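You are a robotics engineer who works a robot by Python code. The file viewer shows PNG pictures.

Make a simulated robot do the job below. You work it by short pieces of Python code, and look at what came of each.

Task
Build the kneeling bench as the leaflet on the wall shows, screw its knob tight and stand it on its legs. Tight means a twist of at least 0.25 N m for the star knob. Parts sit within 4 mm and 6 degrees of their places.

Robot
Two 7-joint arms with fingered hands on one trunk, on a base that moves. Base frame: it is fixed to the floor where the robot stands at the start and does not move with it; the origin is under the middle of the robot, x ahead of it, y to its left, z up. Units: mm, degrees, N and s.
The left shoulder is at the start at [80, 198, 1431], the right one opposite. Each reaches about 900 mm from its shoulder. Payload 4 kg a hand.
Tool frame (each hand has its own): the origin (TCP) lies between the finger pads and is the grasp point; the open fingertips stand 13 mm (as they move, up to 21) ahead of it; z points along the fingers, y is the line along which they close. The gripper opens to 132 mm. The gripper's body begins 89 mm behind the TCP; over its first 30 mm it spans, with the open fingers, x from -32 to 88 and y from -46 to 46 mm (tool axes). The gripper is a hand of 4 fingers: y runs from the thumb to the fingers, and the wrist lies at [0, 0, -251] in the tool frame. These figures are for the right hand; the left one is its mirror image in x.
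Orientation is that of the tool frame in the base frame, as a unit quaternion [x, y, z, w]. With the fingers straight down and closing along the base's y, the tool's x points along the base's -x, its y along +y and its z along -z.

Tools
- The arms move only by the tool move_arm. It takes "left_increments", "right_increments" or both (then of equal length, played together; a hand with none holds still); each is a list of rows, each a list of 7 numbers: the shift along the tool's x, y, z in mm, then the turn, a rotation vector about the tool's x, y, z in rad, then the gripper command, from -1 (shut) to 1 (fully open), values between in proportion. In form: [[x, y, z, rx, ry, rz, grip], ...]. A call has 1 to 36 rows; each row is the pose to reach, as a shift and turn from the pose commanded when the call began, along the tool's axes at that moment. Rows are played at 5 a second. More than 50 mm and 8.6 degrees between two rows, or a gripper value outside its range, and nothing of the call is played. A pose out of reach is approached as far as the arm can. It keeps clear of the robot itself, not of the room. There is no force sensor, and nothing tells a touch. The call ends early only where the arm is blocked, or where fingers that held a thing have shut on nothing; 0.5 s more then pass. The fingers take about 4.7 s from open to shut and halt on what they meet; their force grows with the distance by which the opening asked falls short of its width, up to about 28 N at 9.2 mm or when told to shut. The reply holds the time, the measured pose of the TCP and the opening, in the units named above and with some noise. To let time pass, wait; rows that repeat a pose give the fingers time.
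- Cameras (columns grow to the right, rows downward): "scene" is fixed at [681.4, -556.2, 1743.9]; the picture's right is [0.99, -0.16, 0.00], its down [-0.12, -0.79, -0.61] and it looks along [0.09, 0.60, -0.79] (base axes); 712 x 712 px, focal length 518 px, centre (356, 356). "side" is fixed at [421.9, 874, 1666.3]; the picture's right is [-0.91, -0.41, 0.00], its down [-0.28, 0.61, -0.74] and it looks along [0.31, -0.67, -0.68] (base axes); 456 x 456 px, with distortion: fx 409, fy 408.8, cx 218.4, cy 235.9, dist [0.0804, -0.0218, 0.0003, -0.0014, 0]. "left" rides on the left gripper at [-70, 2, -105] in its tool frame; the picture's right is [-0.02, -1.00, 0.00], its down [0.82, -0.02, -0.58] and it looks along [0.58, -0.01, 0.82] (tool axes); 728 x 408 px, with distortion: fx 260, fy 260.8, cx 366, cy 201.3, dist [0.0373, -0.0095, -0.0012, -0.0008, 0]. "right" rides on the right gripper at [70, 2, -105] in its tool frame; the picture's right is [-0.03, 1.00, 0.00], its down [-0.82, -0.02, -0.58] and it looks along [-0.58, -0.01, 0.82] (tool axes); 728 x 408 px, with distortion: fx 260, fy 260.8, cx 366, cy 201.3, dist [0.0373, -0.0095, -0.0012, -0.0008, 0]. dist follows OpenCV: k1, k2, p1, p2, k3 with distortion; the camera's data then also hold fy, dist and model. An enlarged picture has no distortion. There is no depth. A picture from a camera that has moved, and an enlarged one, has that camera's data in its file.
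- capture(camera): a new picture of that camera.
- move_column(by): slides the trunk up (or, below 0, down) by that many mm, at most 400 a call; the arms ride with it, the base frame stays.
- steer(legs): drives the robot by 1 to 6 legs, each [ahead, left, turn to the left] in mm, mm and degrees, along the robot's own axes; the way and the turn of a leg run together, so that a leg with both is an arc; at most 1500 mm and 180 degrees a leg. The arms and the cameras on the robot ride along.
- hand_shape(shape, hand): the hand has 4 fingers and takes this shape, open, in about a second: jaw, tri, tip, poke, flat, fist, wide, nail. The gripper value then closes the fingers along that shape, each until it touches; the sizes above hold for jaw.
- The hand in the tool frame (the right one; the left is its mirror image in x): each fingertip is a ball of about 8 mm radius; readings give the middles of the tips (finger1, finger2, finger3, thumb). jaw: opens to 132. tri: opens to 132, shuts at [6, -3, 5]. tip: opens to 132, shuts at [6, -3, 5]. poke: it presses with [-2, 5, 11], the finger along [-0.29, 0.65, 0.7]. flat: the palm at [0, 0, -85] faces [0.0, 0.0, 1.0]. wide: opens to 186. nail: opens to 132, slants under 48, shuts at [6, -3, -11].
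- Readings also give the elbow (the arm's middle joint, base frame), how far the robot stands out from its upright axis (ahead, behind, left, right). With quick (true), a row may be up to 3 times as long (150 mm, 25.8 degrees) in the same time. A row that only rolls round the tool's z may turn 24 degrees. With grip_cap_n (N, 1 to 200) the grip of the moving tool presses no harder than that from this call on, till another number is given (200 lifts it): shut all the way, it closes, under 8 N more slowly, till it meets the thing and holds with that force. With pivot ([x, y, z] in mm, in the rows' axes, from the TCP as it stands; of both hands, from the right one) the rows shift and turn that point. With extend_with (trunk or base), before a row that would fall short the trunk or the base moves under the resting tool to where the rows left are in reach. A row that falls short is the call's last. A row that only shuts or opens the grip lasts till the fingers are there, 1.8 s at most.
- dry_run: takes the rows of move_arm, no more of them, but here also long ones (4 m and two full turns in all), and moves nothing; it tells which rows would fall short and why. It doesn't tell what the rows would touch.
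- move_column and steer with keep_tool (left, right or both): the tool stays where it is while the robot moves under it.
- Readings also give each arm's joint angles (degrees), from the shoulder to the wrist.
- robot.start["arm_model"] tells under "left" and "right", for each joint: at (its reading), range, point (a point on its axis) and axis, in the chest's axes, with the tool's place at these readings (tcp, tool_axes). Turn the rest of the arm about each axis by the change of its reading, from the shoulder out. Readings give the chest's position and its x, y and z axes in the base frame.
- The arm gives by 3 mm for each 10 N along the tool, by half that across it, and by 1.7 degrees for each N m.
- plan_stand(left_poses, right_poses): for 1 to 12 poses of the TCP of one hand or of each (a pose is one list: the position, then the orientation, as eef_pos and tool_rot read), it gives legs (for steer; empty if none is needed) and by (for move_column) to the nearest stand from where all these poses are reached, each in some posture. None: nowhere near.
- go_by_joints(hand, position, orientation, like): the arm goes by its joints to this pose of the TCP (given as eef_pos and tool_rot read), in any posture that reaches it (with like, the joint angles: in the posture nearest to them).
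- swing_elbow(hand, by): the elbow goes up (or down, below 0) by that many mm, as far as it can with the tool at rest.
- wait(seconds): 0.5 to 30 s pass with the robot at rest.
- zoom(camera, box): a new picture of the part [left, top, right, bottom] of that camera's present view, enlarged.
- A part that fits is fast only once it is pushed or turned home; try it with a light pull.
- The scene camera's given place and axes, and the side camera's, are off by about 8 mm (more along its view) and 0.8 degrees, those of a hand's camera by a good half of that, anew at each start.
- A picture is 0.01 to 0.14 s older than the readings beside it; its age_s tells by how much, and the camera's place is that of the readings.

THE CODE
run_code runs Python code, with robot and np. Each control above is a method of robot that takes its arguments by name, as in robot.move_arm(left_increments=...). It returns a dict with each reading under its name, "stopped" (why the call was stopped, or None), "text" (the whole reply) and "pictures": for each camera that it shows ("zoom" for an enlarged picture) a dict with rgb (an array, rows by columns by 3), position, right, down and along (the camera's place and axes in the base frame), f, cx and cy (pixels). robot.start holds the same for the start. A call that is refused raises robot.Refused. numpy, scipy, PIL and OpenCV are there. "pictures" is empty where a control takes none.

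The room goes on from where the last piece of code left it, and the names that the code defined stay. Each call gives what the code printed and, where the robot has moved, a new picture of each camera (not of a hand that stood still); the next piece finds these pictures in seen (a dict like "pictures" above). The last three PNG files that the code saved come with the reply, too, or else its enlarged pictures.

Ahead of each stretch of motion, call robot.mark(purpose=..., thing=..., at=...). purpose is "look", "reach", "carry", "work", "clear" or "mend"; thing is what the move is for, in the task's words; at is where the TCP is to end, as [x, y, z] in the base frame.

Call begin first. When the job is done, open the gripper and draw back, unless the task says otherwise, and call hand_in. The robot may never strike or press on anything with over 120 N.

Request:
begin()

```text
The code runs in /workdir/runs/start0.
clock: 0.0
left_eef_pos: [357.4, 289.0, 1009.6]
left_tool_rot: [0.0, 1.0, 0.001, 0.0]
left_gripper_width: 131.9
left_shape: jaw
left_fingertips: [[-18.6, 73.6, 4.1], [18.2, 73.9, 5.1], [18.0, -75.2, 5.1], [-17.4, -73.5, 4.8]]
left_joint angles: [18.2, -40.3, 66.5, 88.2, 63.2, -151.8, 135.0]
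left_elbow: [81.3, 197.7, 1169.3]
right_eef_pos: [311.5, -64.3, 1058.5]
right_tool_rot: [0.001, 1.0, -0.001, 0.0]
right_gripper_width: 131.8
right_shape: jaw
right_fingertips: [[18.1, 74.1, 5.5], [-17.3, 73.6, 5.7], [-19.0, -73.8, 4.9], [17.5, -73.5, 5.4]]
right_joint angles: [-29.9, -55.0, 84.7, 86.8, 111.1, 158.1, 51.1]
right_elbow: [60.4, -208.3, 1207.7]
trunk travel left (down, up): [-840.0, 0.0]
robot x, y, heading: [1.0, 1.6, -0.1]
stands out: [452.0, 275.0, 372.0, 344.0]
chest position: [0.6, 1.3, 1430.7]
chest axes: [[1.0, 0.0, -0.0008], [0.0, 1.0, -0.0003], [0.0008, 0.0003, 1.0]]
at 0 s; pictures: scene, right, left, side
```

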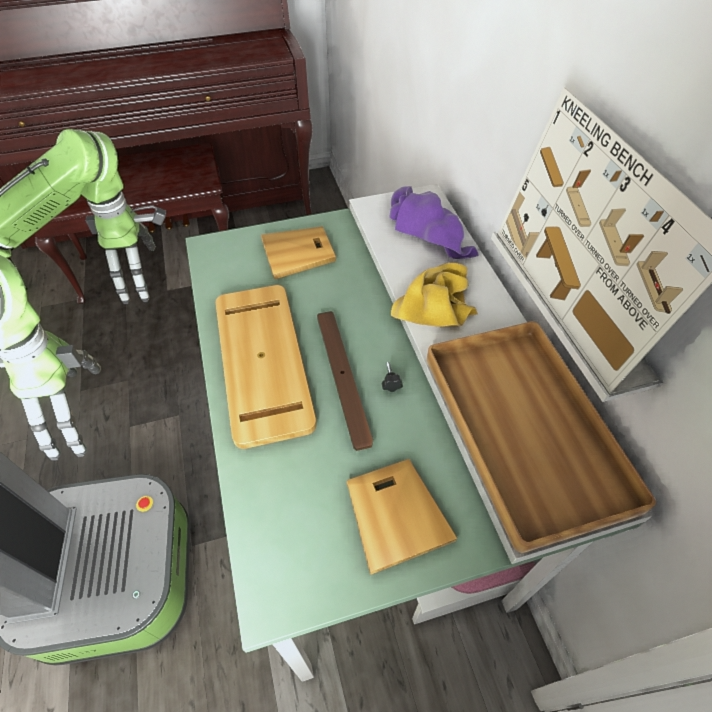

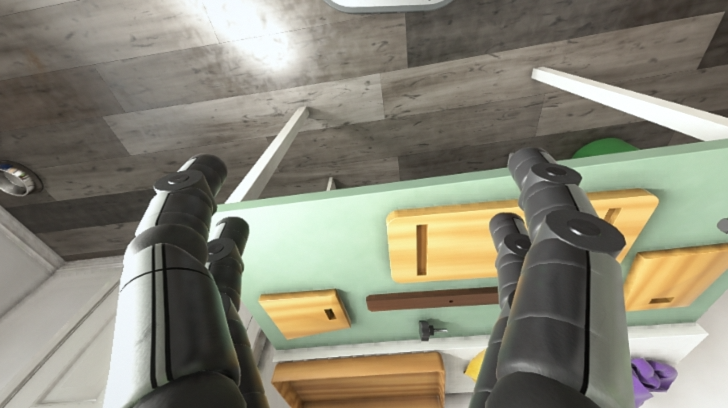

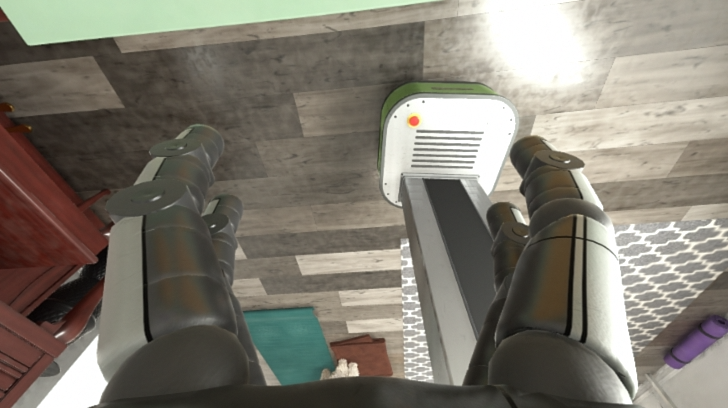

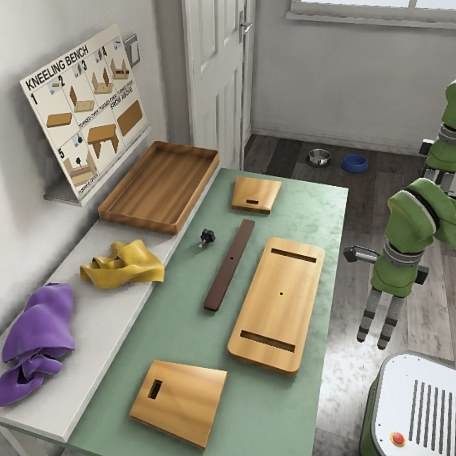

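```python
import numpy as np, cv2
from PIL import Image
print(robot.start.keys())
print(robot.start['arm_model'])
r=robot.zoom(camera='scene',box=[480,80,712,400])
print(r['text'])
z=r['pictures']['zoom']; print({k:(v if k!='rgb' else v.shape) for k,v in z.items()})
Image.fromarray(z['rgb']).save('a.png')
r=robot.zoom(camera='side',box=[10,20,170,200])
Image.fromarray(r['pictures']['zoom']['rgb']).save('b.png')
```

```text
dict_keys(['stopped', 'text', 'clock', 'left_eef_pos', 'left_tool_rot', 'left_gripper_width', 'left_shape', 'left_fingertips', 'left_joint angles', 'left_elbow', 'right_eef_pos', 'right_tool_rot', 'right_gripper_width', 'right_shape', 'right_fingertips', 'right_joint angles', 'right_elbow', 'trunk travel left (down, up)', 'robot x, y, heading', 'stands out', 'chest position', 'chest axes', 'pictures', 'arm_model'])
{'left': {'at': [18.2, -40.33, 66.48, 88.18, 63.22, -151.75, 135.03], 'range': [[-107.0, 107.0], [-66.0, 124.0], [-26.0, 95.0], [2.0, 147.0], [-164.0, 164.0], [-164.0, 164.0], [-172.0, 172.0]], 'point': [[78.8, 197.1, 100.3], [78.9, 197.2, 0.3], [-24.3, 163.2, -127.9], [76.9, 196.5, -262.7], [175.5, 228.9, -255.2], [355.0, 287.9, -169.6], [355.2, 288.1, -239.6]], 'axis': [[-0.0008, -0.0003, 1.0], [0.3123, -0.95, 0.0], [0.3123, -0.95, 0.0], [0.3123, -0.95, 0.0], [-0.8654, -0.2845, -0.4126], [-0.614, -0.6125, 0.4978], [-0.002, -0.0018, 1.0]], 'slides': [False, False, False, False, False, False, False], 'tcp': [355.5, 288.4, -420.9], 'tool_axes': [[-1.0, 0.0006, -0.002], [0.0006, 1.0, 0.0018], [0.002, 0.0018, -1.0]]}, 'right': {'at': [-29.94, -55.04, 84.69, 86.81, 111.13, 158.12, 51.07], 'range': [[-107.0, 107.0], [-66.0, 124.0], [-26.0, 95.0], [2.0, 147.0], [-164.0, 164.0], [-164.0, 164.0], [-172.0, 172.0]], 'point': [[78.8, -197.9, 100.2], [78.9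, -197.9, 0.1], [-40.3, -266.6, -96.2], [58.9, -209.5, -224.2], [148.6, -157.8, -212.9], [309.5, -65.1, -120.3], [309.5, -65.1, -190.3]], 'axis': [[0.0008, 0.0003, -1.0], [0.4991, -0.8666, 0.0002], [0.4991, -0.8666, 0.0002], [0.4991, -0.8666, 0.0002], [0.7754, 0.4467, 0.4463], [0.5445, 0.6737, -0.4996], [0.0008, 0.0002, -1.0]], 'slides': [False, False, False, False, False, False, False], 'tcp': [309.7, -65.1, -371.6], 'tool_axes': [[-1.0, 0.0, -0.0008], [0.0, 1.0, 0.0002], [0.0008, 0.0002, -1.0]]}}
2.23 times; it has an f, cx and cy of its own
{'position': array([ 681.4, -556.2, 1743.9]), 'right': array([ 0.9878, -0.1557,  0.    ]), 'down': array([-0.1237, -0.7852, -0.6067]), 'along': array([ 0.0944,  0.5993, -0.7949]), 'f': 1153.8, 'cx': -80.1, 'cy': 614.1, 'age_s': 0.016, 'rgb': (712, 712, 3)}
at 0 s; pictures: a.png, b.png
```

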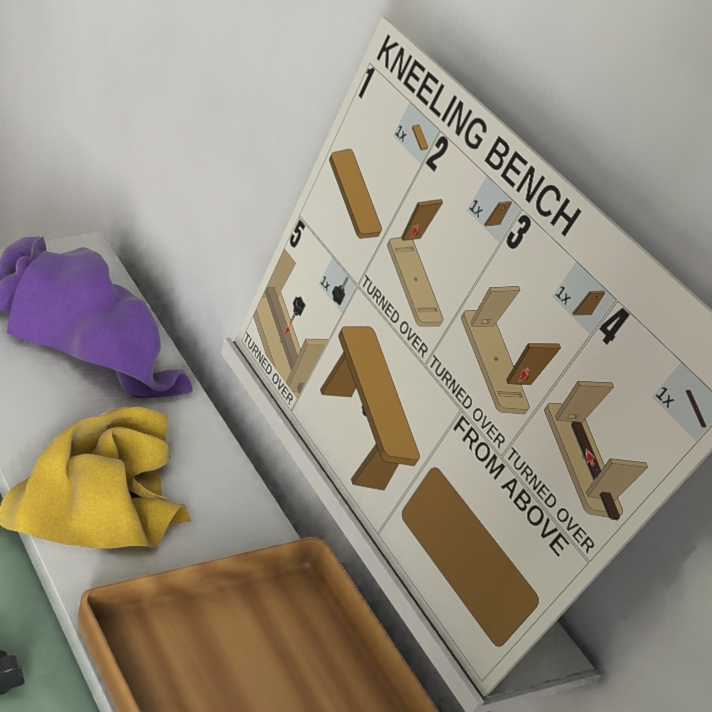

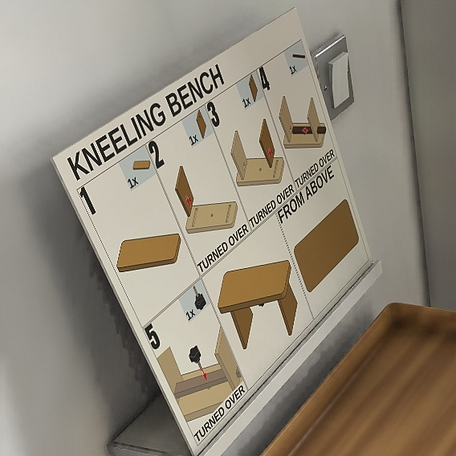

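```python
def Z(cam,box,name=None):
    r=robot.zoom(camera=cam,box=[int(b) for b in box]); z=r['pictures']['zoom']
    if name: Image.fromarray(z['rgb']).save(name)
    return z
S=robot.start['pictures']
print({k:(v if k!='rgb' else v.shape) for k,v in S['side'].items()})
# mosaic of leaflet in scene at 6x
sc=6
x0,y0,x1,y1=480,80,720,400
mos=np.zeros(((y1-y0)*sc,(x1-x0)*sc,3),np.uint8)
for bx in (480,594):
    for by in (80,190,290):
        z=Z('scene',[bx,by,bx+118,by+118])
        k=z['f']/S['scene']['f']
        # zoom px u' = k*(u-cx)+cx'
        M=np.array([[sc/k,0,sc*(S['scene']['cx']-z['cx']/k-x0)],[0,sc/k,sc*(S['scene']['cy']-z['cy']/k-y0)]])
        w=cv2.warpAffine(z['rgb'],M,(mos.shape[1],mos.shape[0]),flags=cv2.INTER_CUBIC)
        m=cv2.warpAffine(np.ones((712,712),np.uint8),M,(mos.shape[1],mos.shape[0]),flags=cv2.INTER_NEAREST)
        m=cv2.erode(m,np.ones((5,5)))
        mos[m>0]=w[m>0]
src=np.float32([[566,89],[748,246],[611,394],[497,235]])
src=(src-[x0,y0])*sc
H=cv2.getPerspectiveTransform(np.float32(src),np.float32([[0,0],[1600,0],[1600,1100],[0,1100]]))
rect=cv2.warpPerspective(mos,H,(1600,1100),flags=cv2.INTER_CUBIC)
Image.fromarray(rect).save('a.png')
```

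```text
{'position': array([ 421.9,  874. , 1666.3]), 'right': array([-0.9099, -0.4148,  0.    ]), 'down': array([-0.2802,  0.6145, -0.7375]), 'along': array([ 0.3059, -0.671 , -0.6754]), 'f': 409.0, 'cx': 218.4, 'cy': 235.9, 'fy': 408.8, 'dist': array([ 0.0804, -0.0218,  0.0003, -0.0014,  0.    ]), 'model': 'radial', 'age_s': 0.039, 'rgb': (456, 456, 3)}
at 0 s; pictures: a.png
```

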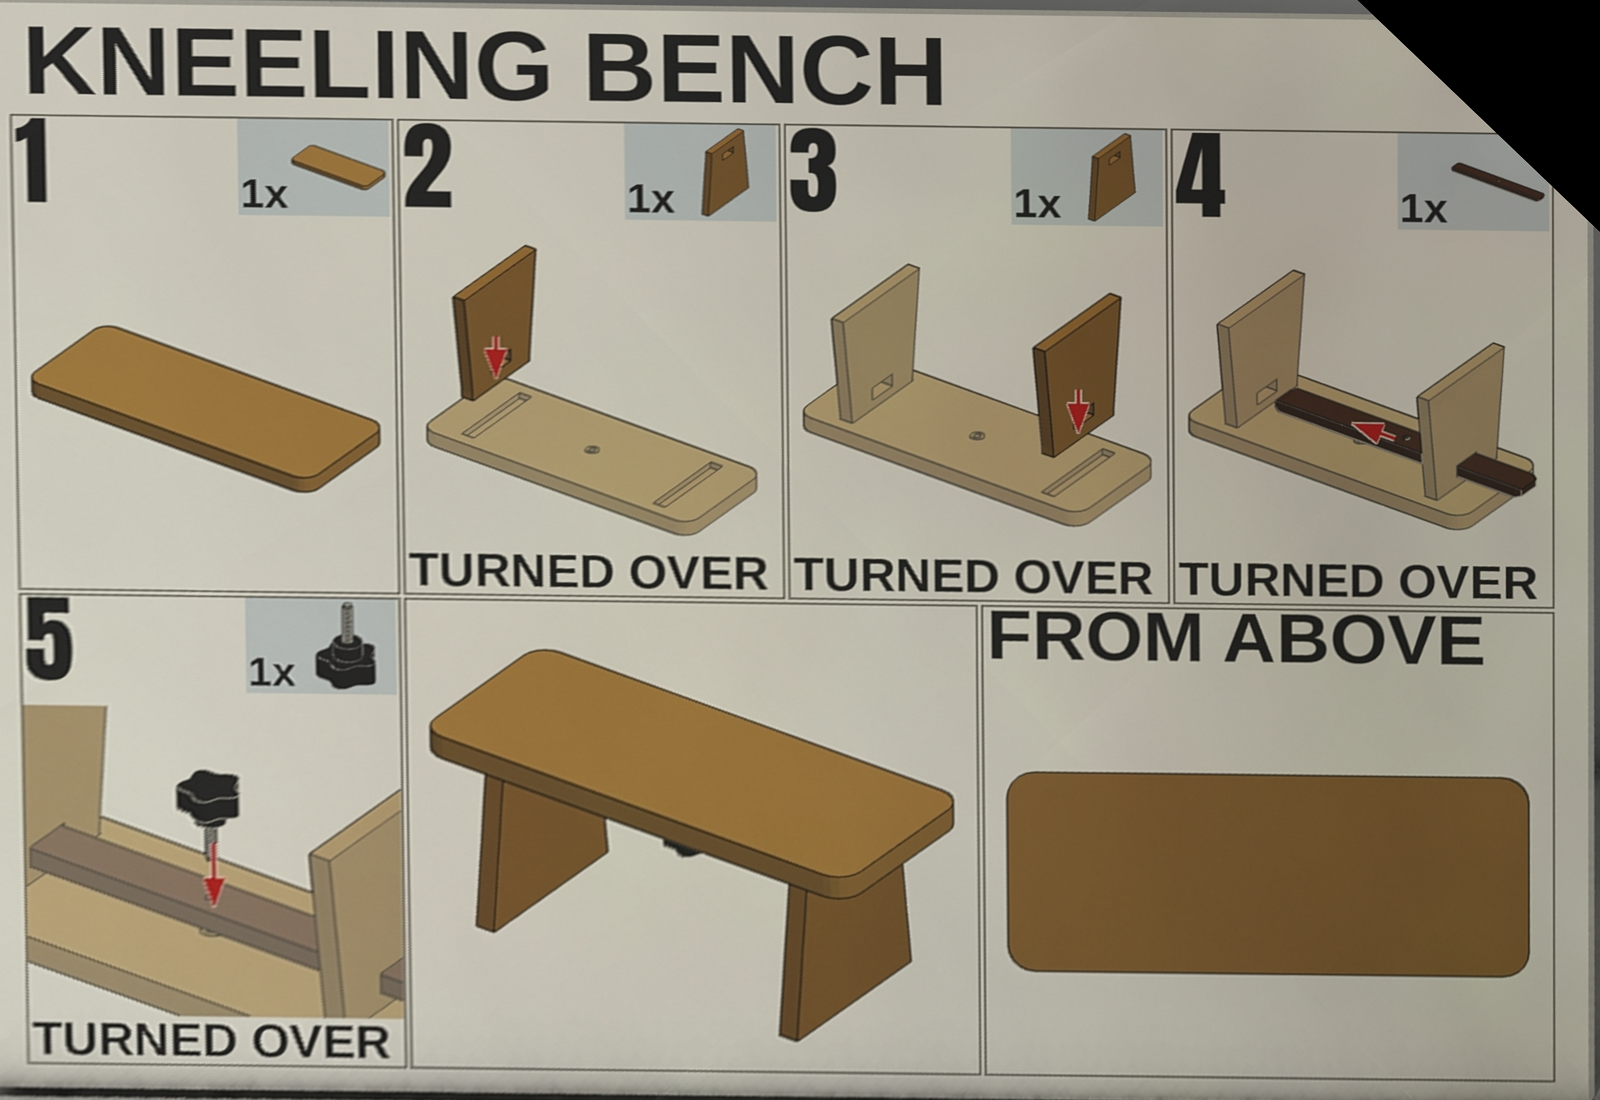

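```python
zs={}
zs['seat_sc']=Z('scene',[180,275,360,455],'a.png')
zs['legR_sc']=Z('scene',[335,450,465,580],'b.png')
zs['knob_sc']=Z('scene',[305,305,455,455],'c.png')
```

```text
at 0 s; pictures: a.png, b.png, c.png
```

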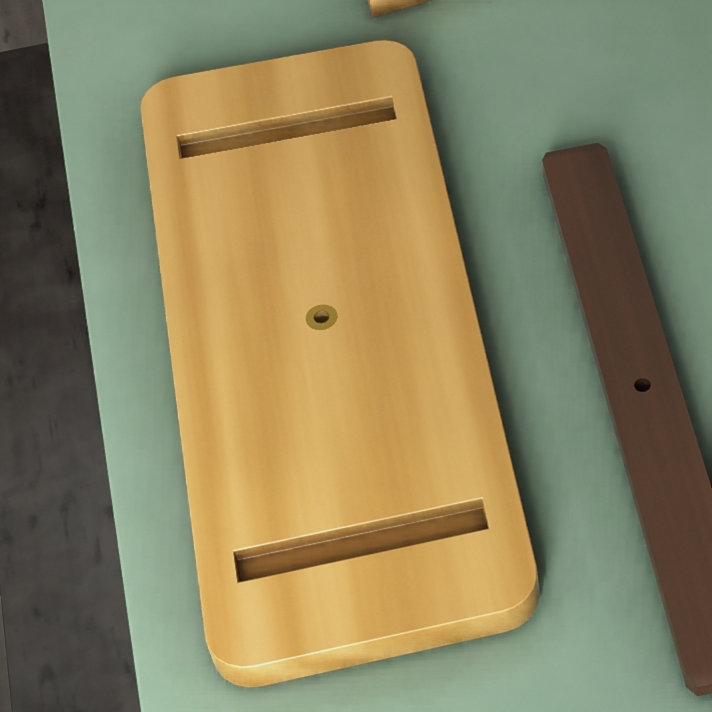

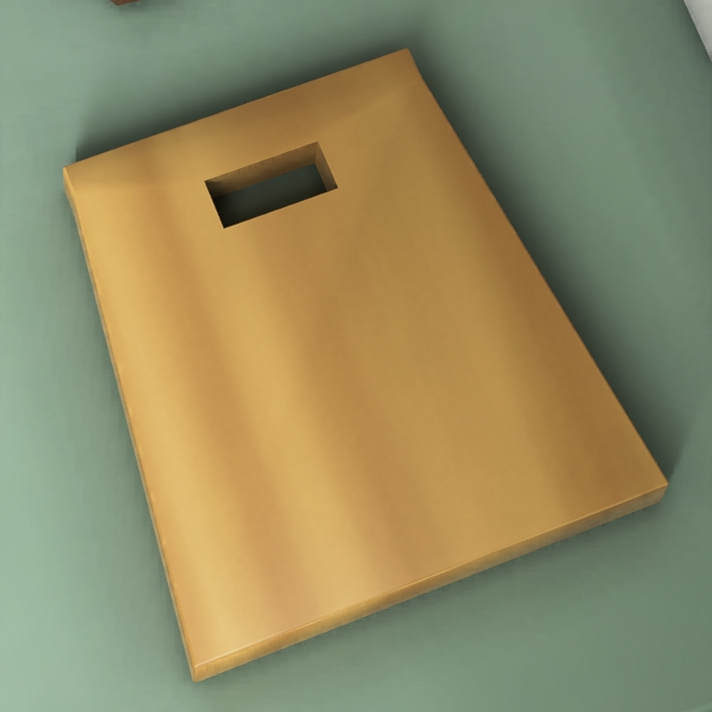

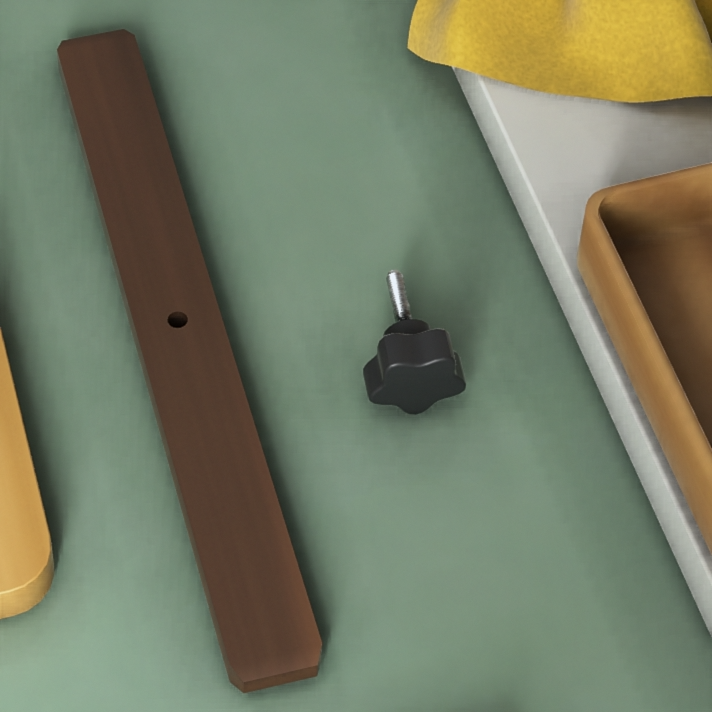

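```python
def Zs(cam,box,name,k=2):
    z=Z(cam,box)
    im=cv2.resize(z['rgb'],None,fx=k,fy=k,interpolation=cv2.INTER_CUBIC)
    z=dict(z); z['rgb']=im; z['f']*=k; z['cx']=(z['cx']+0.5)*k-0.5; z['cy']=(z['cy']+0.5)*k-0.5
    if 'fy' in z: z['fy']*=k
    Image.fromarray(im).save(name); return z
zs['seat_si']=Zs('side',[200,228,352,380],'a.png')
zs['legL_si']=Zs('side',[125,348,233,456],'b.png')
zs['legL_sc']=Z('scene',[240,195,358,313],'c.png')
print({k:(v if k!='rgb' else v.shape) for k,v in zs['seat_si'].items()})
```

```text
{'position': array([ 421.9,  874. , 1666.3]), 'right': array([-0.9099, -0.4148,  0.    ]), 'down': array([-0.2802,  0.6145, -0.7375]), 'along': array([ 0.3059, -0.671 , -0.6754]), 'f': 2468.6, 'cx': 111.3, 'cy': 49.3, 'age_s': 0.039, 'rgb': (912, 912, 3)}
at 0 s; pictures: a.png, b.png, c.png
```

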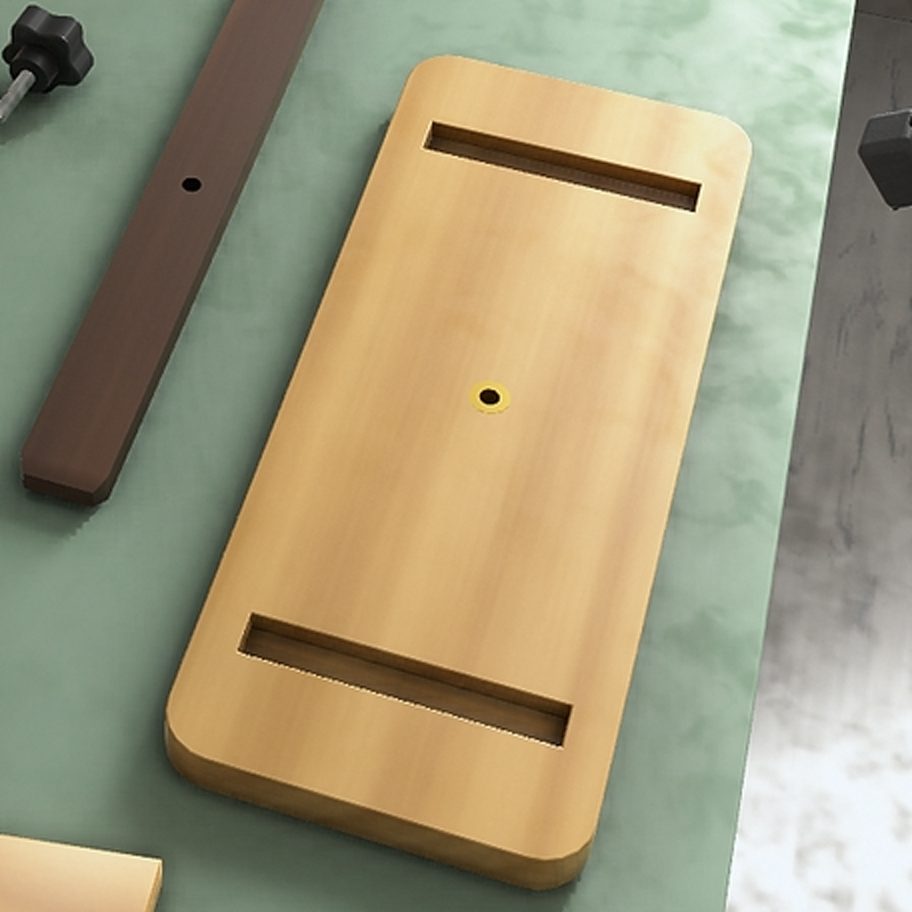

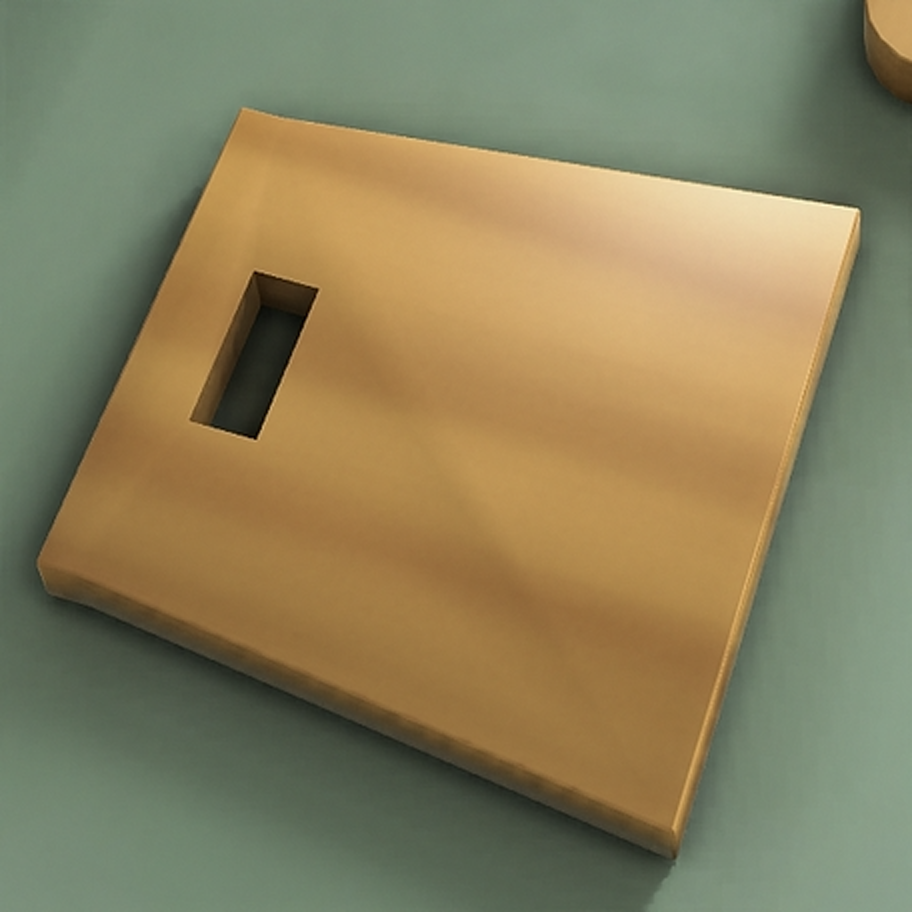

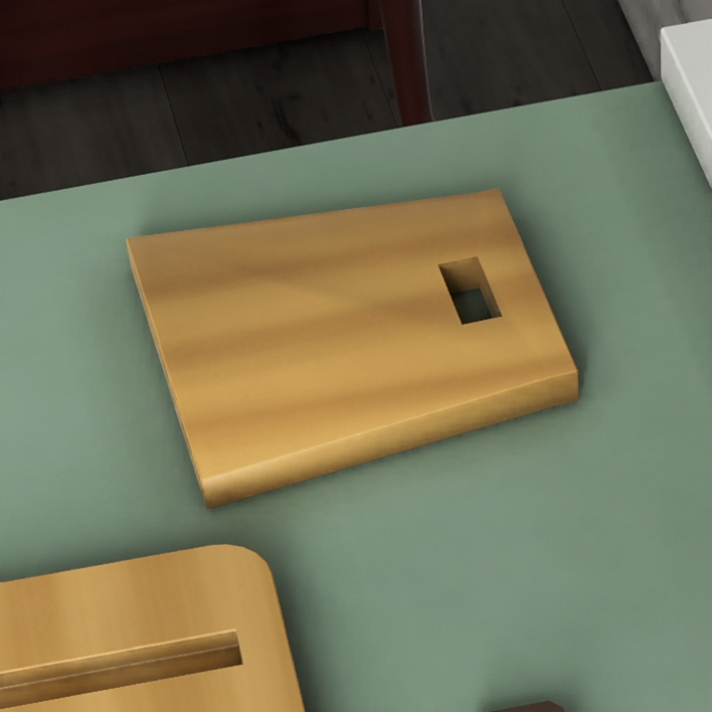

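```python
zs['far_si']=Zs('side',[185,165,295,275],'a.png')
zs['r1']=Zs('right',[355,190,535,345],'b.png')
zs['r2']=Zs('right',[245,260,385,360],'c.png')
print({k:(v if k!='rgb' else v.shape) for k,v in zs['r1'].items()})
def ray(c,uv):
    u,v=uv
    fy=c.get('fy',c['f'])
    if 'dist' in c and c['dist'] is not None:
        K=np.array([[c['f'],0,c['cx']],[0,fy,c['cy']],[0,0,1]])
        p=cv2.undistortPoints(np.array([[[u,v]]],float),K,np.array(c['dist'],float))[0,0]
        x,y=p
    else:
        x=(u-c['cx'])/c['f']; y=(v-c['cy'])/fy
    d=np.array(c['right'])*x+np.array(c['down'])*y+np.array(c['along'])
    return np.array(c['position'],float),d/np.linalg.norm(d)
def tri(*obs):
    A=np.zeros((3,3));b=np.zeros(3);rs=[ray(c,uv) for c,uv in obs]
    for o,d in rs:
        P=np.eye(3)-np.outer(d,d);A+=P;b+=P@o
    p=np.linalg.solve(A,b)
    return p,[round(float(np.linalg.norm(np.cross(p-o,d))),1) for o,d in rs]
def onz(c,uv,z):
    o,d=ray(c,uv); return o+d*(z-o[2])/d[2]
def proj(c,P):
    P=np.atleast_2d(np.array(P,float))-c['position']
    X=np.stack([P@c['right'],P@c['down'],P@c['along']],1)
    fy=c.get('fy',c['f'])
    if 'dist' in c and c['dist'] is not None:
        K=np.array([[c['f'],0,c['cx']],[0,fy,c['cy']],[0,0,1]])
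        return cv2.projectPoints(X,np.zeros(3),np.zeros(3),K,np.array(c['dist'],float))[0][:,0]
    return np.stack([X[:,0]/X[:,2]*c['f']+c['cx'],X[:,1]/X[:,2]*fy+c['cy']],1)
np.set_printoptions(precision=1,suppress=True,linewidth=150)
a=zs['seat_sc'];b=zs['seat_si']
for p,q in [((321.5,317),(489.5,397)),((177,136),(563,747)),((392.5,97),(238,652)),((396,118.5),(252,613)),((180.5,158.5),(572.5,704.5)),((233.5,550.5),(695.5,211.5)),((482.5,498.5),(423,149)),((488.5,528),(432,122)),((237.5,582),(701,184))]:
    print(tri((a,p),(b,q)))
a=zs['legL_sc'];b=zs['legL_si']
for p,q in [((127,239),(676,833)),((499,189),(38,562)),((577,371),(244,108)),((204,481),(859,209)),((438.5,265),(257,439)),((476,257),(190,420)),((501.5,316),(255,271)),((463,324),(319,288.5))]:
    print(tri((a,p),(b,q)))
```

```text
{'position': array([ 241.6,  -63.4, 1164.2]), 'right': array([ 2.540e-02,  9.997e-01, -6.000e-04]), 'down': array([ 0.8165, -0.0204,  0.577 ]), 'along': array([ 0.5768, -0.0152, -0.8168]), 'f': 1386.0, 'cx': 312.7, 'cy': 60.3, 'age_s': 0.018, 'rgb': (818, 1456, 3)}
(array([570.7, 172.9, 821.2]), [11.1, 11.1])
(array([490.3, 327.3, 820.3]), [10.9, 10.9])
(array([621.9, 338.4, 819.7]), [11.1, 11.1])
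(array([623.2, 319.4, 820.4]), [10.7, 10.7])
(array([492.4, 307.9, 820.9]), [10.9, 10.9])
(array([517.6,  26.2, 821.7]), [11.8, 11.8])
(array([649. ,  37.4, 820.8]), [11.6, 11.6])
(array([650.7,  18.3, 821.4]), [11.3, 11.3])
(array([519.6,   7.1, 821.5]), [11.4, 11.4])
(array([589.2, 594.9, 815.2]), [10.8, 10.8])
(array([760.5, 602. , 814.5]), [10.8, 10.8])
(array([779.3, 473.3, 815.1]), [11.1, 11.1])
(array([614.1, 432.1, 815.1]), [10.9, 10.9])
(array([727.2, 552.9, 815.4]), [10.8, 10.8])
(array([744.9, 555.6, 815.5]), [10.4, 10.4])
(array([751.2, 513.7, 815.8]), [10.7, 10.7])
(array([733.5, 511.2, 815.9]), [10.9, 10.9])
at 0 s; pictures: a.png, b.png, c.png
```

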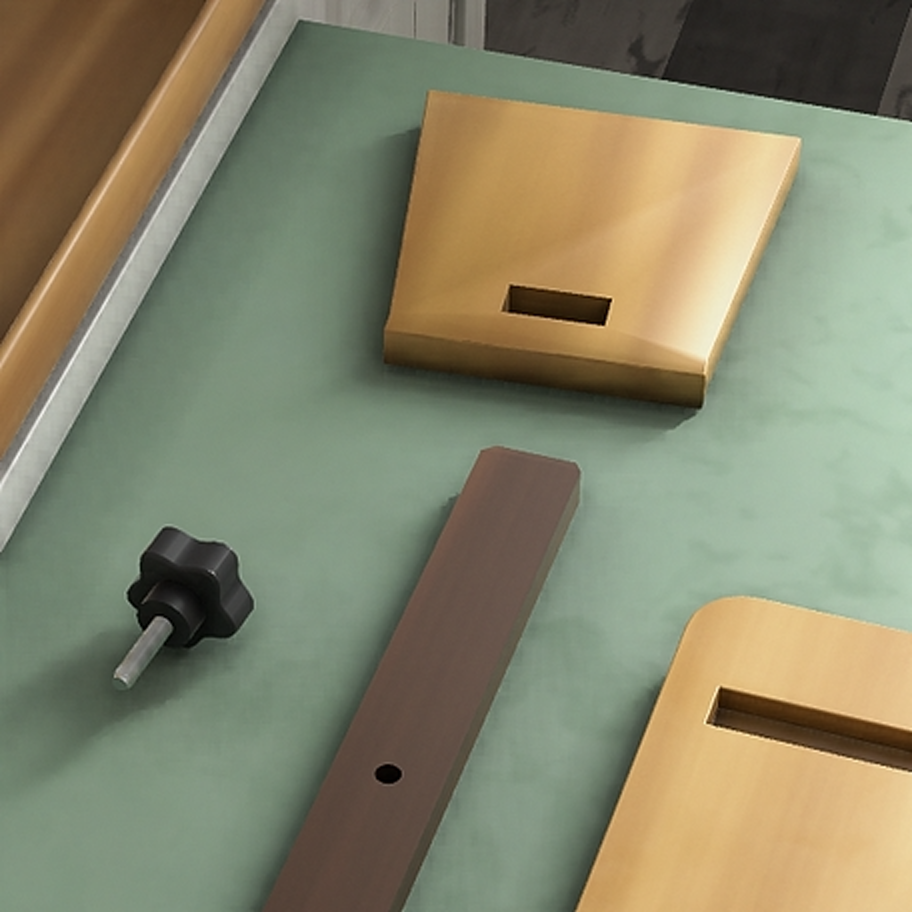

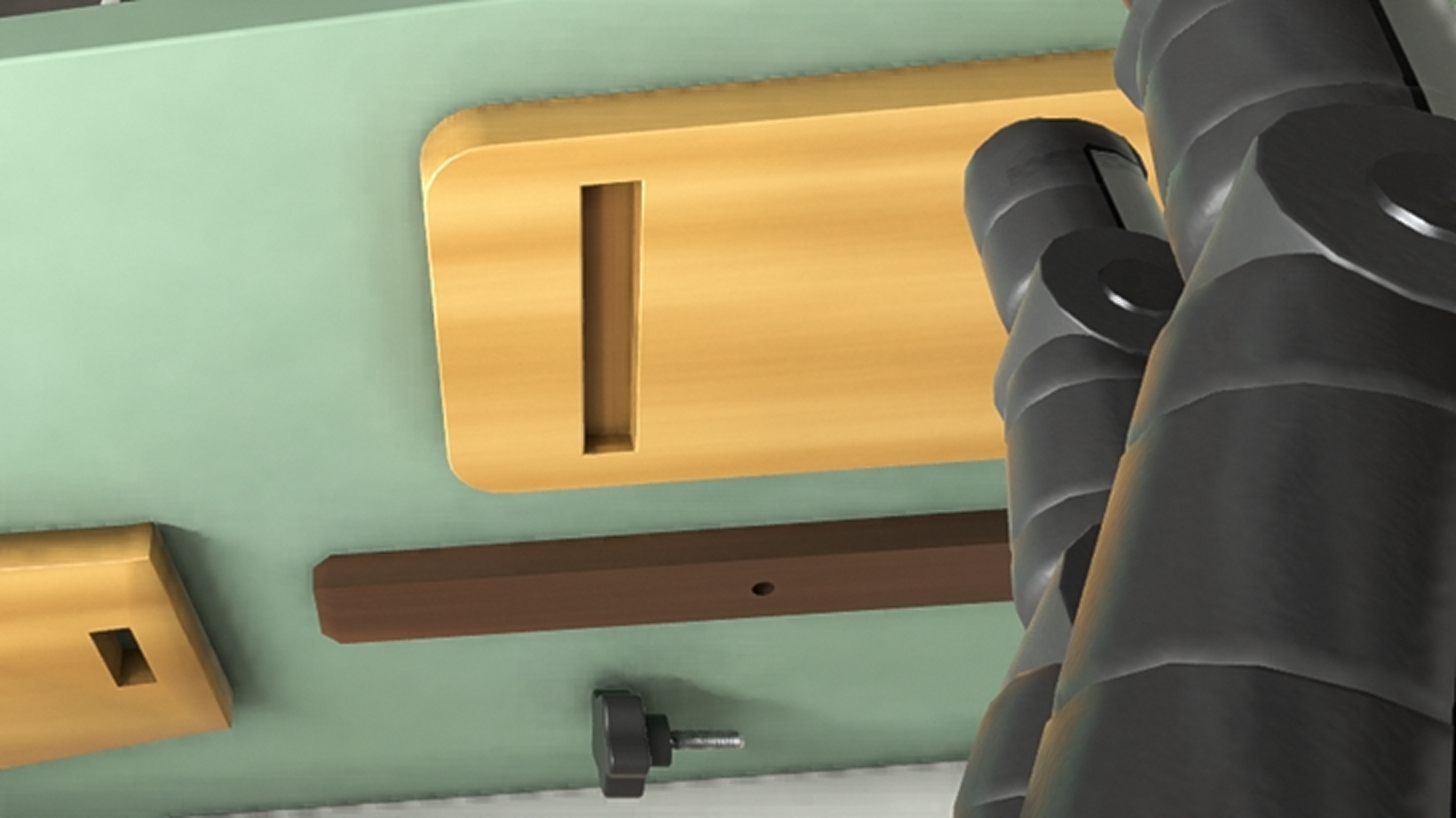

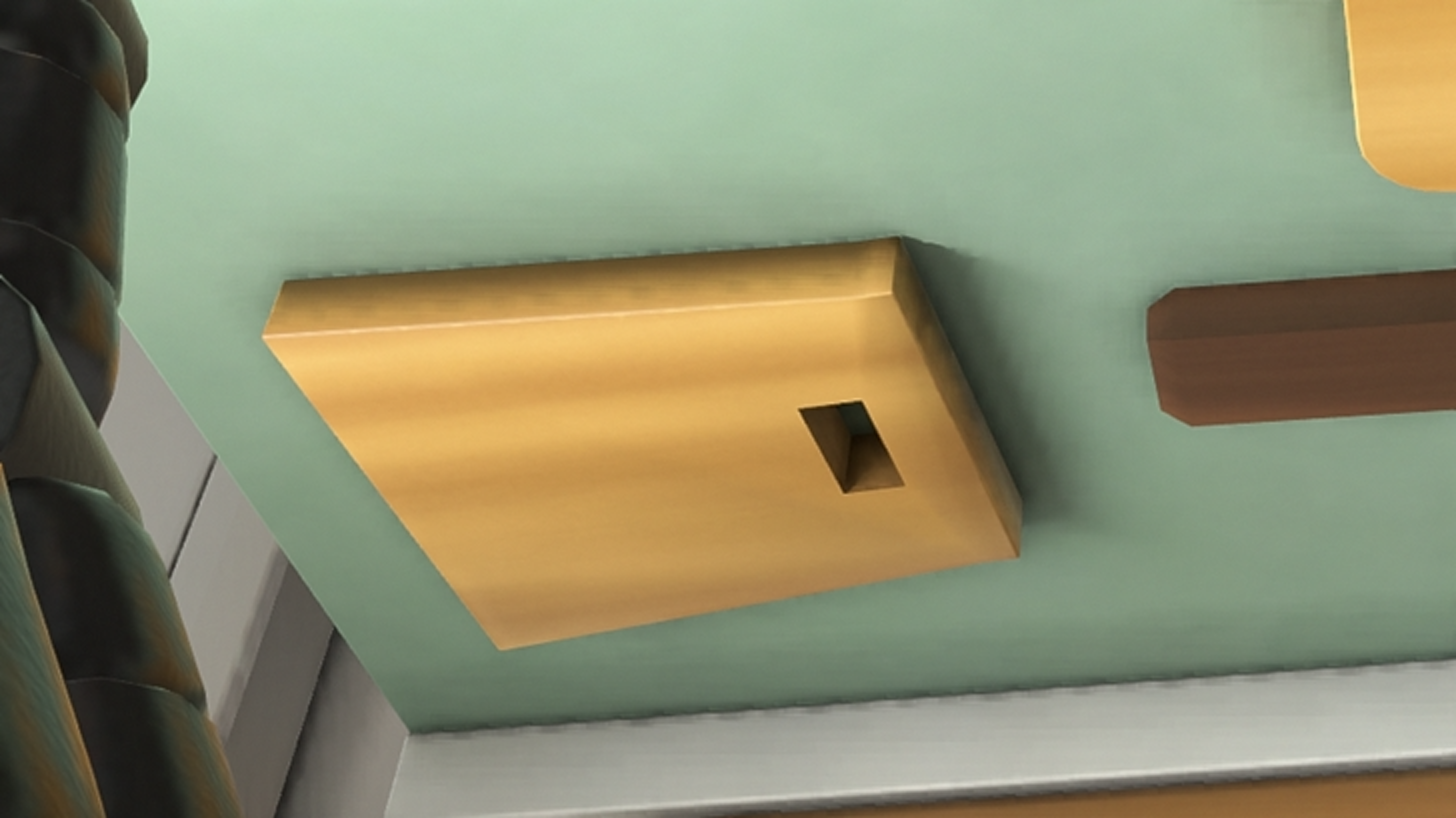

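```python
zs['fL_sc']=Z('scene',[70,200,188,318],'a.png')
zs['fR_sc']=Z('scene',[0,350,118,468],'b.png')
zs['fL_si']=Zs('side',[335,280,411,356],'c.png')
from scipy.spatial.transform import Rotation as Rot
def tips(st,h):
    R=Rot.from_quat(st[h+'_tool_rot']);return R.apply(np.array(st[h+'_fingertips']))+st[h+'_eef_pos']
st=robot.start
print(tips(st,'left'));print(proj(zs['fL_sc'],tips(st,'left')));print(proj(zs['fL_si'],tips(st,'left')))
print(tips(st,'right'));print(proj(zs['fR_sc'],tips(st,'right')))
```

```text
[[ 376.   362.6 1005.6]
 [ 339.2  362.9 1004.6]
 [ 339.4  213.8 1004.3]
 [ 374.8  215.5 1004.7]]
[[470.6 275.9]
 [364.8 288.3]
 [317.6 591.8]
 [429.6 575.1]]
[[231.2 662. ]
 [470.2 751.6]
 [607.5  79.6]
 [399.4  21.5]]
[[ 293.5    9.8 1052.9]
 [ 328.9    9.3 1052.7]
 [ 330.4 -138.1 1053.7]
 [ 293.9 -137.8 1053.2]]
[[417.4 119.9]
 [552.  105.7]
 [465.8 583.1]
 [311.6 603.6]]
at 0 s; pictures: a.png, b.png, c.png
```

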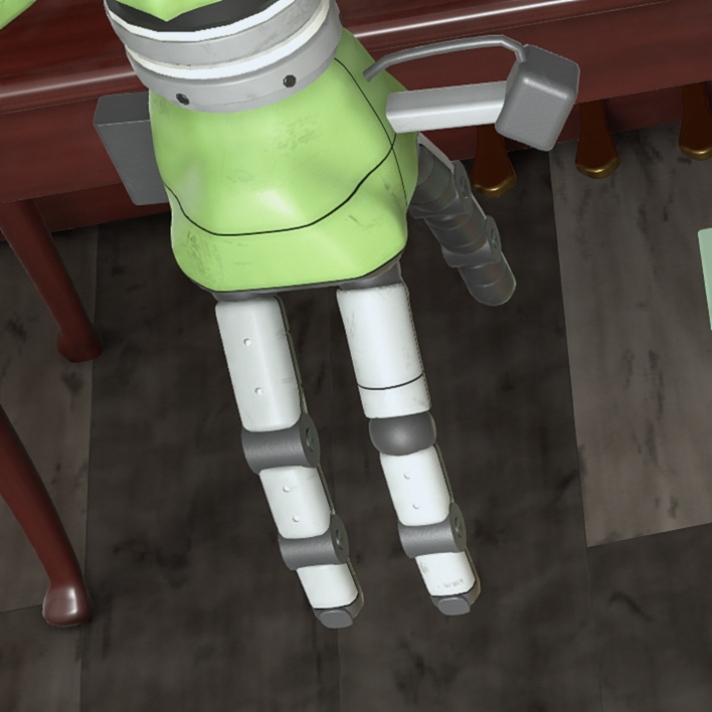

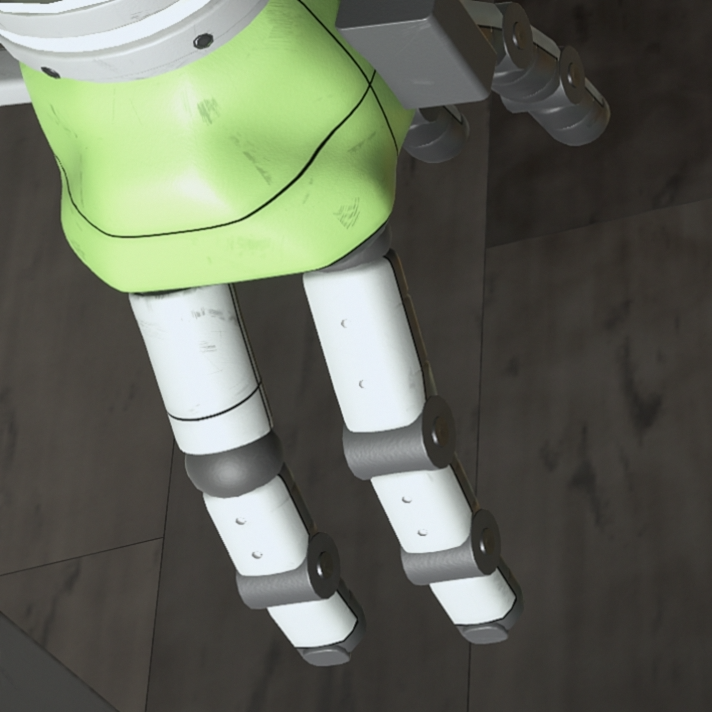

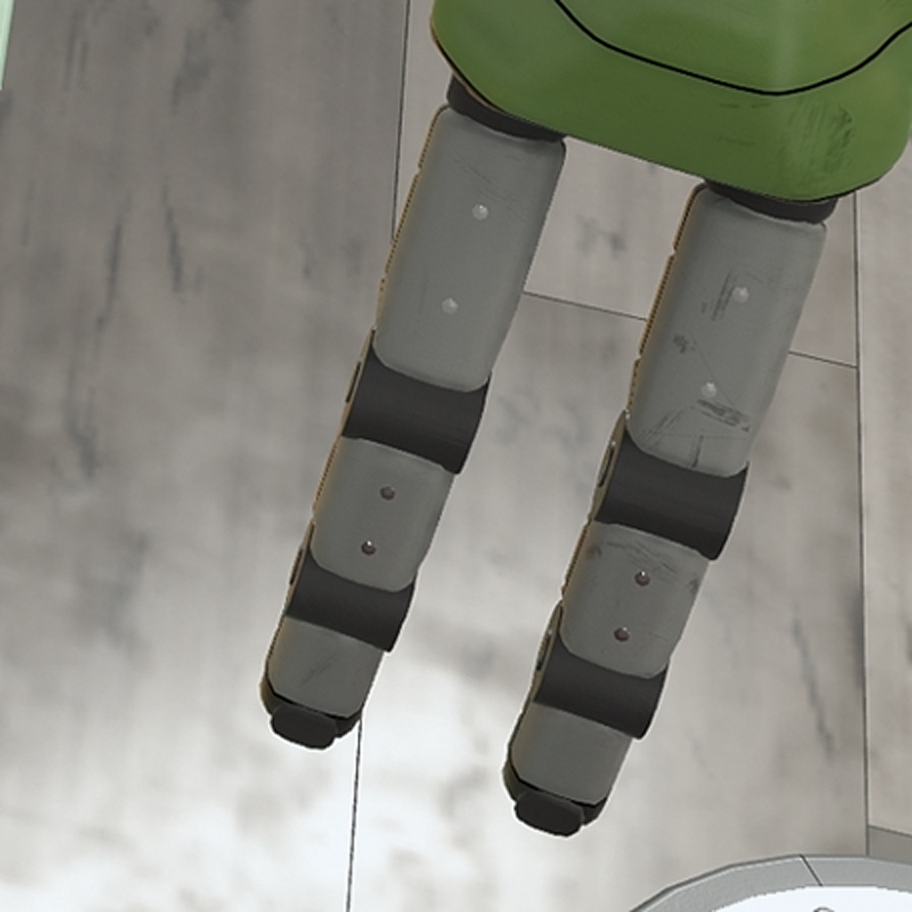

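```python
from scipy.optimize import least_squares
for k in zs:
    zs[k]['cam']='scene' if k.endswith('_sc') else 'side' if k.endswith('_si') else 'right'
    zs[k]['shot']='start' if zs[k]['cam']=='right' else None
CAL={c:np.zeros(6) for c in ('scene','side','left','right')}
SHOT={}
def corr(c,cal=None,shot=None):
    cal=CAL if cal is None else cal; shot=SHOT if shot is None else shot
    p=cal[c['cam']]+shot.get(c.get('shot'),0)
    R=np.stack([c['right'],c['down'],c['along']],1)
    R2=R@Rot.from_rotvec(np.radians(p[3:])).as_matrix()
    d=dict(c); d['position']=np.array(c['position'])+R@p[:3]
    d['right'],d['down'],d['along']=R2.T
    return d
OBS=[] # (pic,name,uv,sigma_px)
def ob(pic,sig=1.2,**kw):
    for n,uv in kw.items(): OBS.append((pic,n,np.array(uv,float),sig))
# slots: L/R ; f=front(near robot) b=back ; o=outer i=inner
ob('seat_sc',ins=(321.5,317),Lfo=(177,136),Lbo=(392.5,97),Lbi=(396,118.5),Lfi=(180.5,158.5),Rfi=(233.5,550.5),Rbi=(482.5,498.5),Rbo=(488.5,528),Rfo=(237.5,582),bh=(642.3,385))
ob('seat_si',ins=(489.5,397),Lfo=(563,747),Lbo=(238,652),Lbi=(252,613),Lfi=(572.5,704.5),Rfi=(695.5,211.5),Rbi=(423,149),Rbo=(432,122),Rfo=(701,184),bh=(191.5,184.5))
ob('legL_sc',1.5,l1=(127,239),l2=(499,189),l3=(577,371),l4=(204,481),lm1=(438.5,265),lm2=(476,257),lm3=(501.5,316),lm4=(463,324))
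ob('legL_si',2,l1=(676,833),l2=(38,562),l3=(244,108),l4=(859,209),lm1=(257,439),lm2=(190,420),lm3=(255,271),lm4=(319,288.5))
ob('legR_sc',1.5,r1=(194,667),r2=(63,168),r3=(408,48),r4=(668,484),rm1=(223.5,228),rm2=(204.5,181),rm3=(318,141.5),rm4=(338,188))
ob('far_si',2,r1=(801,138),r2=(704,375),r3=(385,331),r4=(428,91),rm1=(612,297),rm2=(606,325),rm3=(502,311),rm4=(510,283.5),bh=(388,773.5),ktip=(121,683),tc=(300,20))
ob('r1',2,Rfo=(581,185.5),Rfi=(643,180),Rbi=(635,450),Rbo=(583,455),bh=(763,588.5),ktip=(743,740),rm1=(89,632),rm2=(131,628),rm3=(157,682),rm4=(118,686.5))
ob('r2',2.5,r1=(263,336),r2=(891,293),r3=(1019,556),r4=(500,650),rm1=(798,408),rm2=(862,400.5),rm3=(904.5,486),rm4=(843,493))
ob('knob_sc',1.5,bh=(177.5,319.5),ktip=(394,274))
KNOWN={}
for h in ('left','right'):
    R=Rot.from_quat(st[h+'_tool_rot']); s=1 if h=='right' else -1
    T=R.apply(np.array([[18*s,74,5],[-18*s,74,5],[-18*s,-74,5],[18*s,-74,5]]))+st[h+'_eef_pos']
    for i in range(4): KNOWN[h[0]+'t%d'%i]=T[i]
ob('fL_sc',4,lt0=(493,283),lt2=(338,600),lt3=(455,587))
ob('fR_sc',5,rt0=(437,131),rt1=(578,114),rt2=(488,604),rt3=(331,626))
ob('fL_si',8,lt0=(312,690),lt1=(555,777))
PLANES=[['ins','Lfo','Lbo','Lbi','Lfi','Rfi','Rbi','Rbo','Rfo'],['l1','l2','l3','l4','lm1','lm2','lm3','lm4','r1','r2','r3','r4','rm1','rm2','rm3','rm4']]
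PT={}
def BA(verbose=True):
    global CAL,SHOT
    cnt={}
    for p,n,uv,s in OBS: cnt.setdefault(n,[]).append((corr(zs[p]),uv,zs[p]['cam']+str(zs[p].get('shot'))))
    names=[n for n in cnt if n not in KNOWN and len(set(x[2] for x in cnt[n]))>1]
    P0=np.array([tri(*[(a,b) for a,b,_ in cnt[n]])[0] for n in names])
    cams=list(CAL); shots=sorted(set(zs[p].get('shot') for p,_,_,_ in OBS)-{None})
    pics=sorted(set(p for p,_,_,_ in OBS))
    ob_=[o for o in OBS if o[1] in names or o[1] in KNOWN]
    def unpack(x):
        cal={c:x[6*i:6*i+6] for i,c in enumerate(cams)}; k=6*len(cams)
        sh={c:x[k+6*i:k+6*i+6] for i,c in enumerate(shots)}; k+=6*len(shots)
        P=dict(zip(names,x[k:].reshape(-1,3))); P.update(KNOWN); return cal,sh,P
    def f(x,detail=False):
        cal,sh,P=unpack(x); r=[];det=[]
        for p in pics:
            oo=[o for o in ob_ if o[0]==p]
            if not oo: continue
            e=proj(corr(zs[p],cal,sh),[P[o[1]] for o in oo])-np.array([o[2] for o in oo])
            r.append((e/np.array([o[3] for o in oo])[:,None]).ravel())
            if detail: det+= [(p,o[1],ee,o[3]) for o,ee in zip(oo,e)]
        if detail: return det
        for c in cams:
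            k=1 if c in('scene','side') else 0.55
            r.append(cal[c]/(np.array([5,5,8,.5,.5,.5])*k))
        for c in shots: r.append(sh[c]/np.array([.4,.4,.4,.1,.1,.1]))
        for pl in PLANES:
            z=np.array([P[n][2] for n in pl if n in P]); r.append((z-z.mean())/0.15)
        return np.concatenate(r)
    x0=np.concatenate([CAL[c] for c in cams]+[SHOT.get(c,np.zeros(6)) for c in shots]+[P0.ravel()])
    s=least_squares(f,x0,loss='soft_l1',f_scale=2)
    cal,sh,P=unpack(s.x); CAL.update(cal); SHOT.update(sh); PT.update(P)
    C=np.linalg.inv(s.jac.T@s.jac); sd=np.sqrt(np.diag(C))
    if verbose:
        print('cost',s.cost,len(s.fun)-len(s.x))
        for c in cams: print(c,np.round(CAL[c],2).tolist())
        print('sd ins',unpack(sd)[2]['ins'])
        for d in f(s.x,True):
            if np.abs(d[2]).max()>2*d[3]: print('big',d)
BA()
for n in PT: print(n,PT[n])
```

```text
cost 14.576165040774736 110
scene [-4.14, -2.14, 6.89, 0.07, -0.3, 0.05]
side [-0.58, -4.42, 3.37, -0.09, -0.69, 0.23]
left [0.0, 0.0, -0.0, -0.0, 0.0, -0.0]
right [-0.09, -3.85, -3.04, 0.3, -0.25, -0.18]
sd ins [1.1 1.1 1.1]
ins [573.6 177.6 825.3]
Lfo [493.2 330.3 825.2]
Lbo [623.6 342.5 825.2]
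Lbi [625.2 323.4 825.3]
Lfi [495.3 310.9 825.3]
Rfi [521.5  31.7 825.3]
Rbi [651.8  43.6 825.2]
Rbo [653.7  24.7 825.2]
Rfo [523.6  12.5 825.2]
bh [745.8 107.  819.7]
l1 [590.  596.7 821.6]
l2 [759.9 605.  821.6]
l3 [779.1 477.5 821.6]
l4 [615.4 435.4 821.6]
lm1 [727.2 556.1 821.7]
lm2 [744.9 558.9 821.7]
lm3 [751.3 517.4 821.7]
lm4 [733.7 514.7 821.7]
r1 [ 735.2 -312.6  821.6]
r2 [ 718.8 -144.   821.6]
r3 [ 845.3 -118.4  821.6]
r4 [ 895.  -280.8  821.6]
rm1 [ 769.4 -174.2  821.7]
rm2 [ 765.9 -156.4  821.7]
rm3 [ 807.1 -148.4  821.7]
rm4 [ 810.6 -166.2  821.7]
ktip [847.4 111.8 827.4]
lt0 [ 375.4  363.  1004.7]
lt1 [ 339.4  363.  1004.7]
lt2 [ 339.4  215.  1004.5]
lt3 [ 375.4  215.  1004.5]
rt0 [ 293.6    9.7 1053.4]
rt1 [ 329.6    9.7 1053.4]
rt2 [ 329.4 -138.3 1053.6]
rt3 [ 293.4 -138.3 1053.6]
at 0 s; pictures: none, as the robot has not moved
```

```python
C=lambda k:corr(zs[k])
def zbelow(k,uv,P):
    o,d=ray(C(k),uv); t=((P[:2]-o[:2])@d[:2])/(d[:2]@d[:2]); q=o+t*d
    return round(q[2],1),round(float(np.linalg.norm(q[:2]-P[:2])),1)
print('table z',zbelow('legL_sc',(209,508),PT['l4']),zbelow('legL_sc',(577,399),PT['l3']),zbelow('far_si',(702,407),PT['r2']),zbelow('far_si',(385,362),PT['r3']),zbelow('r2',(285,281),PT['r1']),zbelow('r2',(901,236),PT['r2']))
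d=lambda a,b:round(float(np.linalg.norm(PT[a]-PT[b])),1)
print('slot',d('Lfo','Lbo'),d('Lfi','Lbi'),d('Rfo','Rbo'),d('Rfi','Rbi'),d('Lfo','Lfi'),d('Lbo','Lbi'),d('Rfo','Rfi'),d('Rbo','Rbi'),d('Lfo','Rfi'))
print('leg',d('l2','l3'),d('r2','r3'),d('l1','l4'),d('r1','r4'),d('l1','l2'),d('l3','l4'),d('r1','r2'),d('r3','r4'),'mort',d('lm1','lm2'),d('lm2','lm3'),d('rm1','rm2'),d('rm2','rm3'))
for uv in [(58,50),(63,41),(124,29),(134,35),(322,650),(317,666),(243,682),(230,671)]: print('bar',onz(C('knob_sc'),uv,819.7))
for c in S: S[c]['cam']=c
S['right']['shot']='start'
for uv in [(186,238),(243,650),(348,208),(512,562)]: print('table',onz(corr(S['scene']),uv,803.7))
for uv in [(143,115),(206,635),(417,62),(536,570),(170,77),(380,41),(250,666),(510,611)]: print('seat',onz(C('seat_sc'),uv,825.25))
def ZZ(key,cam,box,name=None,k=1,shot=None):
    z=Zs(cam,box,name or 'tmp_.jpg',k); z['cam']=cam; z['shot']=shot; zs[key]=z; return z
ZZ('kn_sc','scene',[372,358,412,398],'a.png')
ZZ('kn_si','side',[190,222,222,254],'b.png',2)
ZZ('sl_si','side',[232,312,302,372],'c.png',3)
```

```text
table z (np.float64(805.0), 0.1) (np.float64(805.3), 0.4) (np.float64(804.7), 0.1) (np.float64(805.0), 0.3) (np.float64(804.3), 0.1) (np.float64(804.0), 0.8)
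slot 131.0 130.4 130.8 130.9 19.5 19.1 19.3 19.1 299.9
leg 128.9 129.1 163.3 162.9 170.1 169.0 169.3 169.9 mort 17.9 42.0 18.2 42.0
bar [709.3 280.8 819.7]
bar [712.5 286.4 819.7]
bar [743.7 289.7 819.7]
bar [748.2 284.8 819.7]
bar [781.9 -70.6 819.7]
bar [778.6 -77.6 819.7]
bar [747.  -80.1 819.7]
bar [742.5 -74.2 819.7]
table [383.2 637.4 803.7]
table [ 516.5 -393.6  803.7]
table [843.7 698.  803.7]
table [ 982.6 -330.1  803.7]
seat [472.6 350.9 825.3]
seat [507.1 -15.8 825.2]
seat [640.7 369.6 825.2]
seat [675.2  -4.3 825.2]
seat [488.8 380.8 825.3]
seat [619.1 391.6 825.3]
seat [528.6 -36.8 825.2]
seat [659.6 -26.  825.2]
at 0 s; pictures: a.png, b.png, c.png
```

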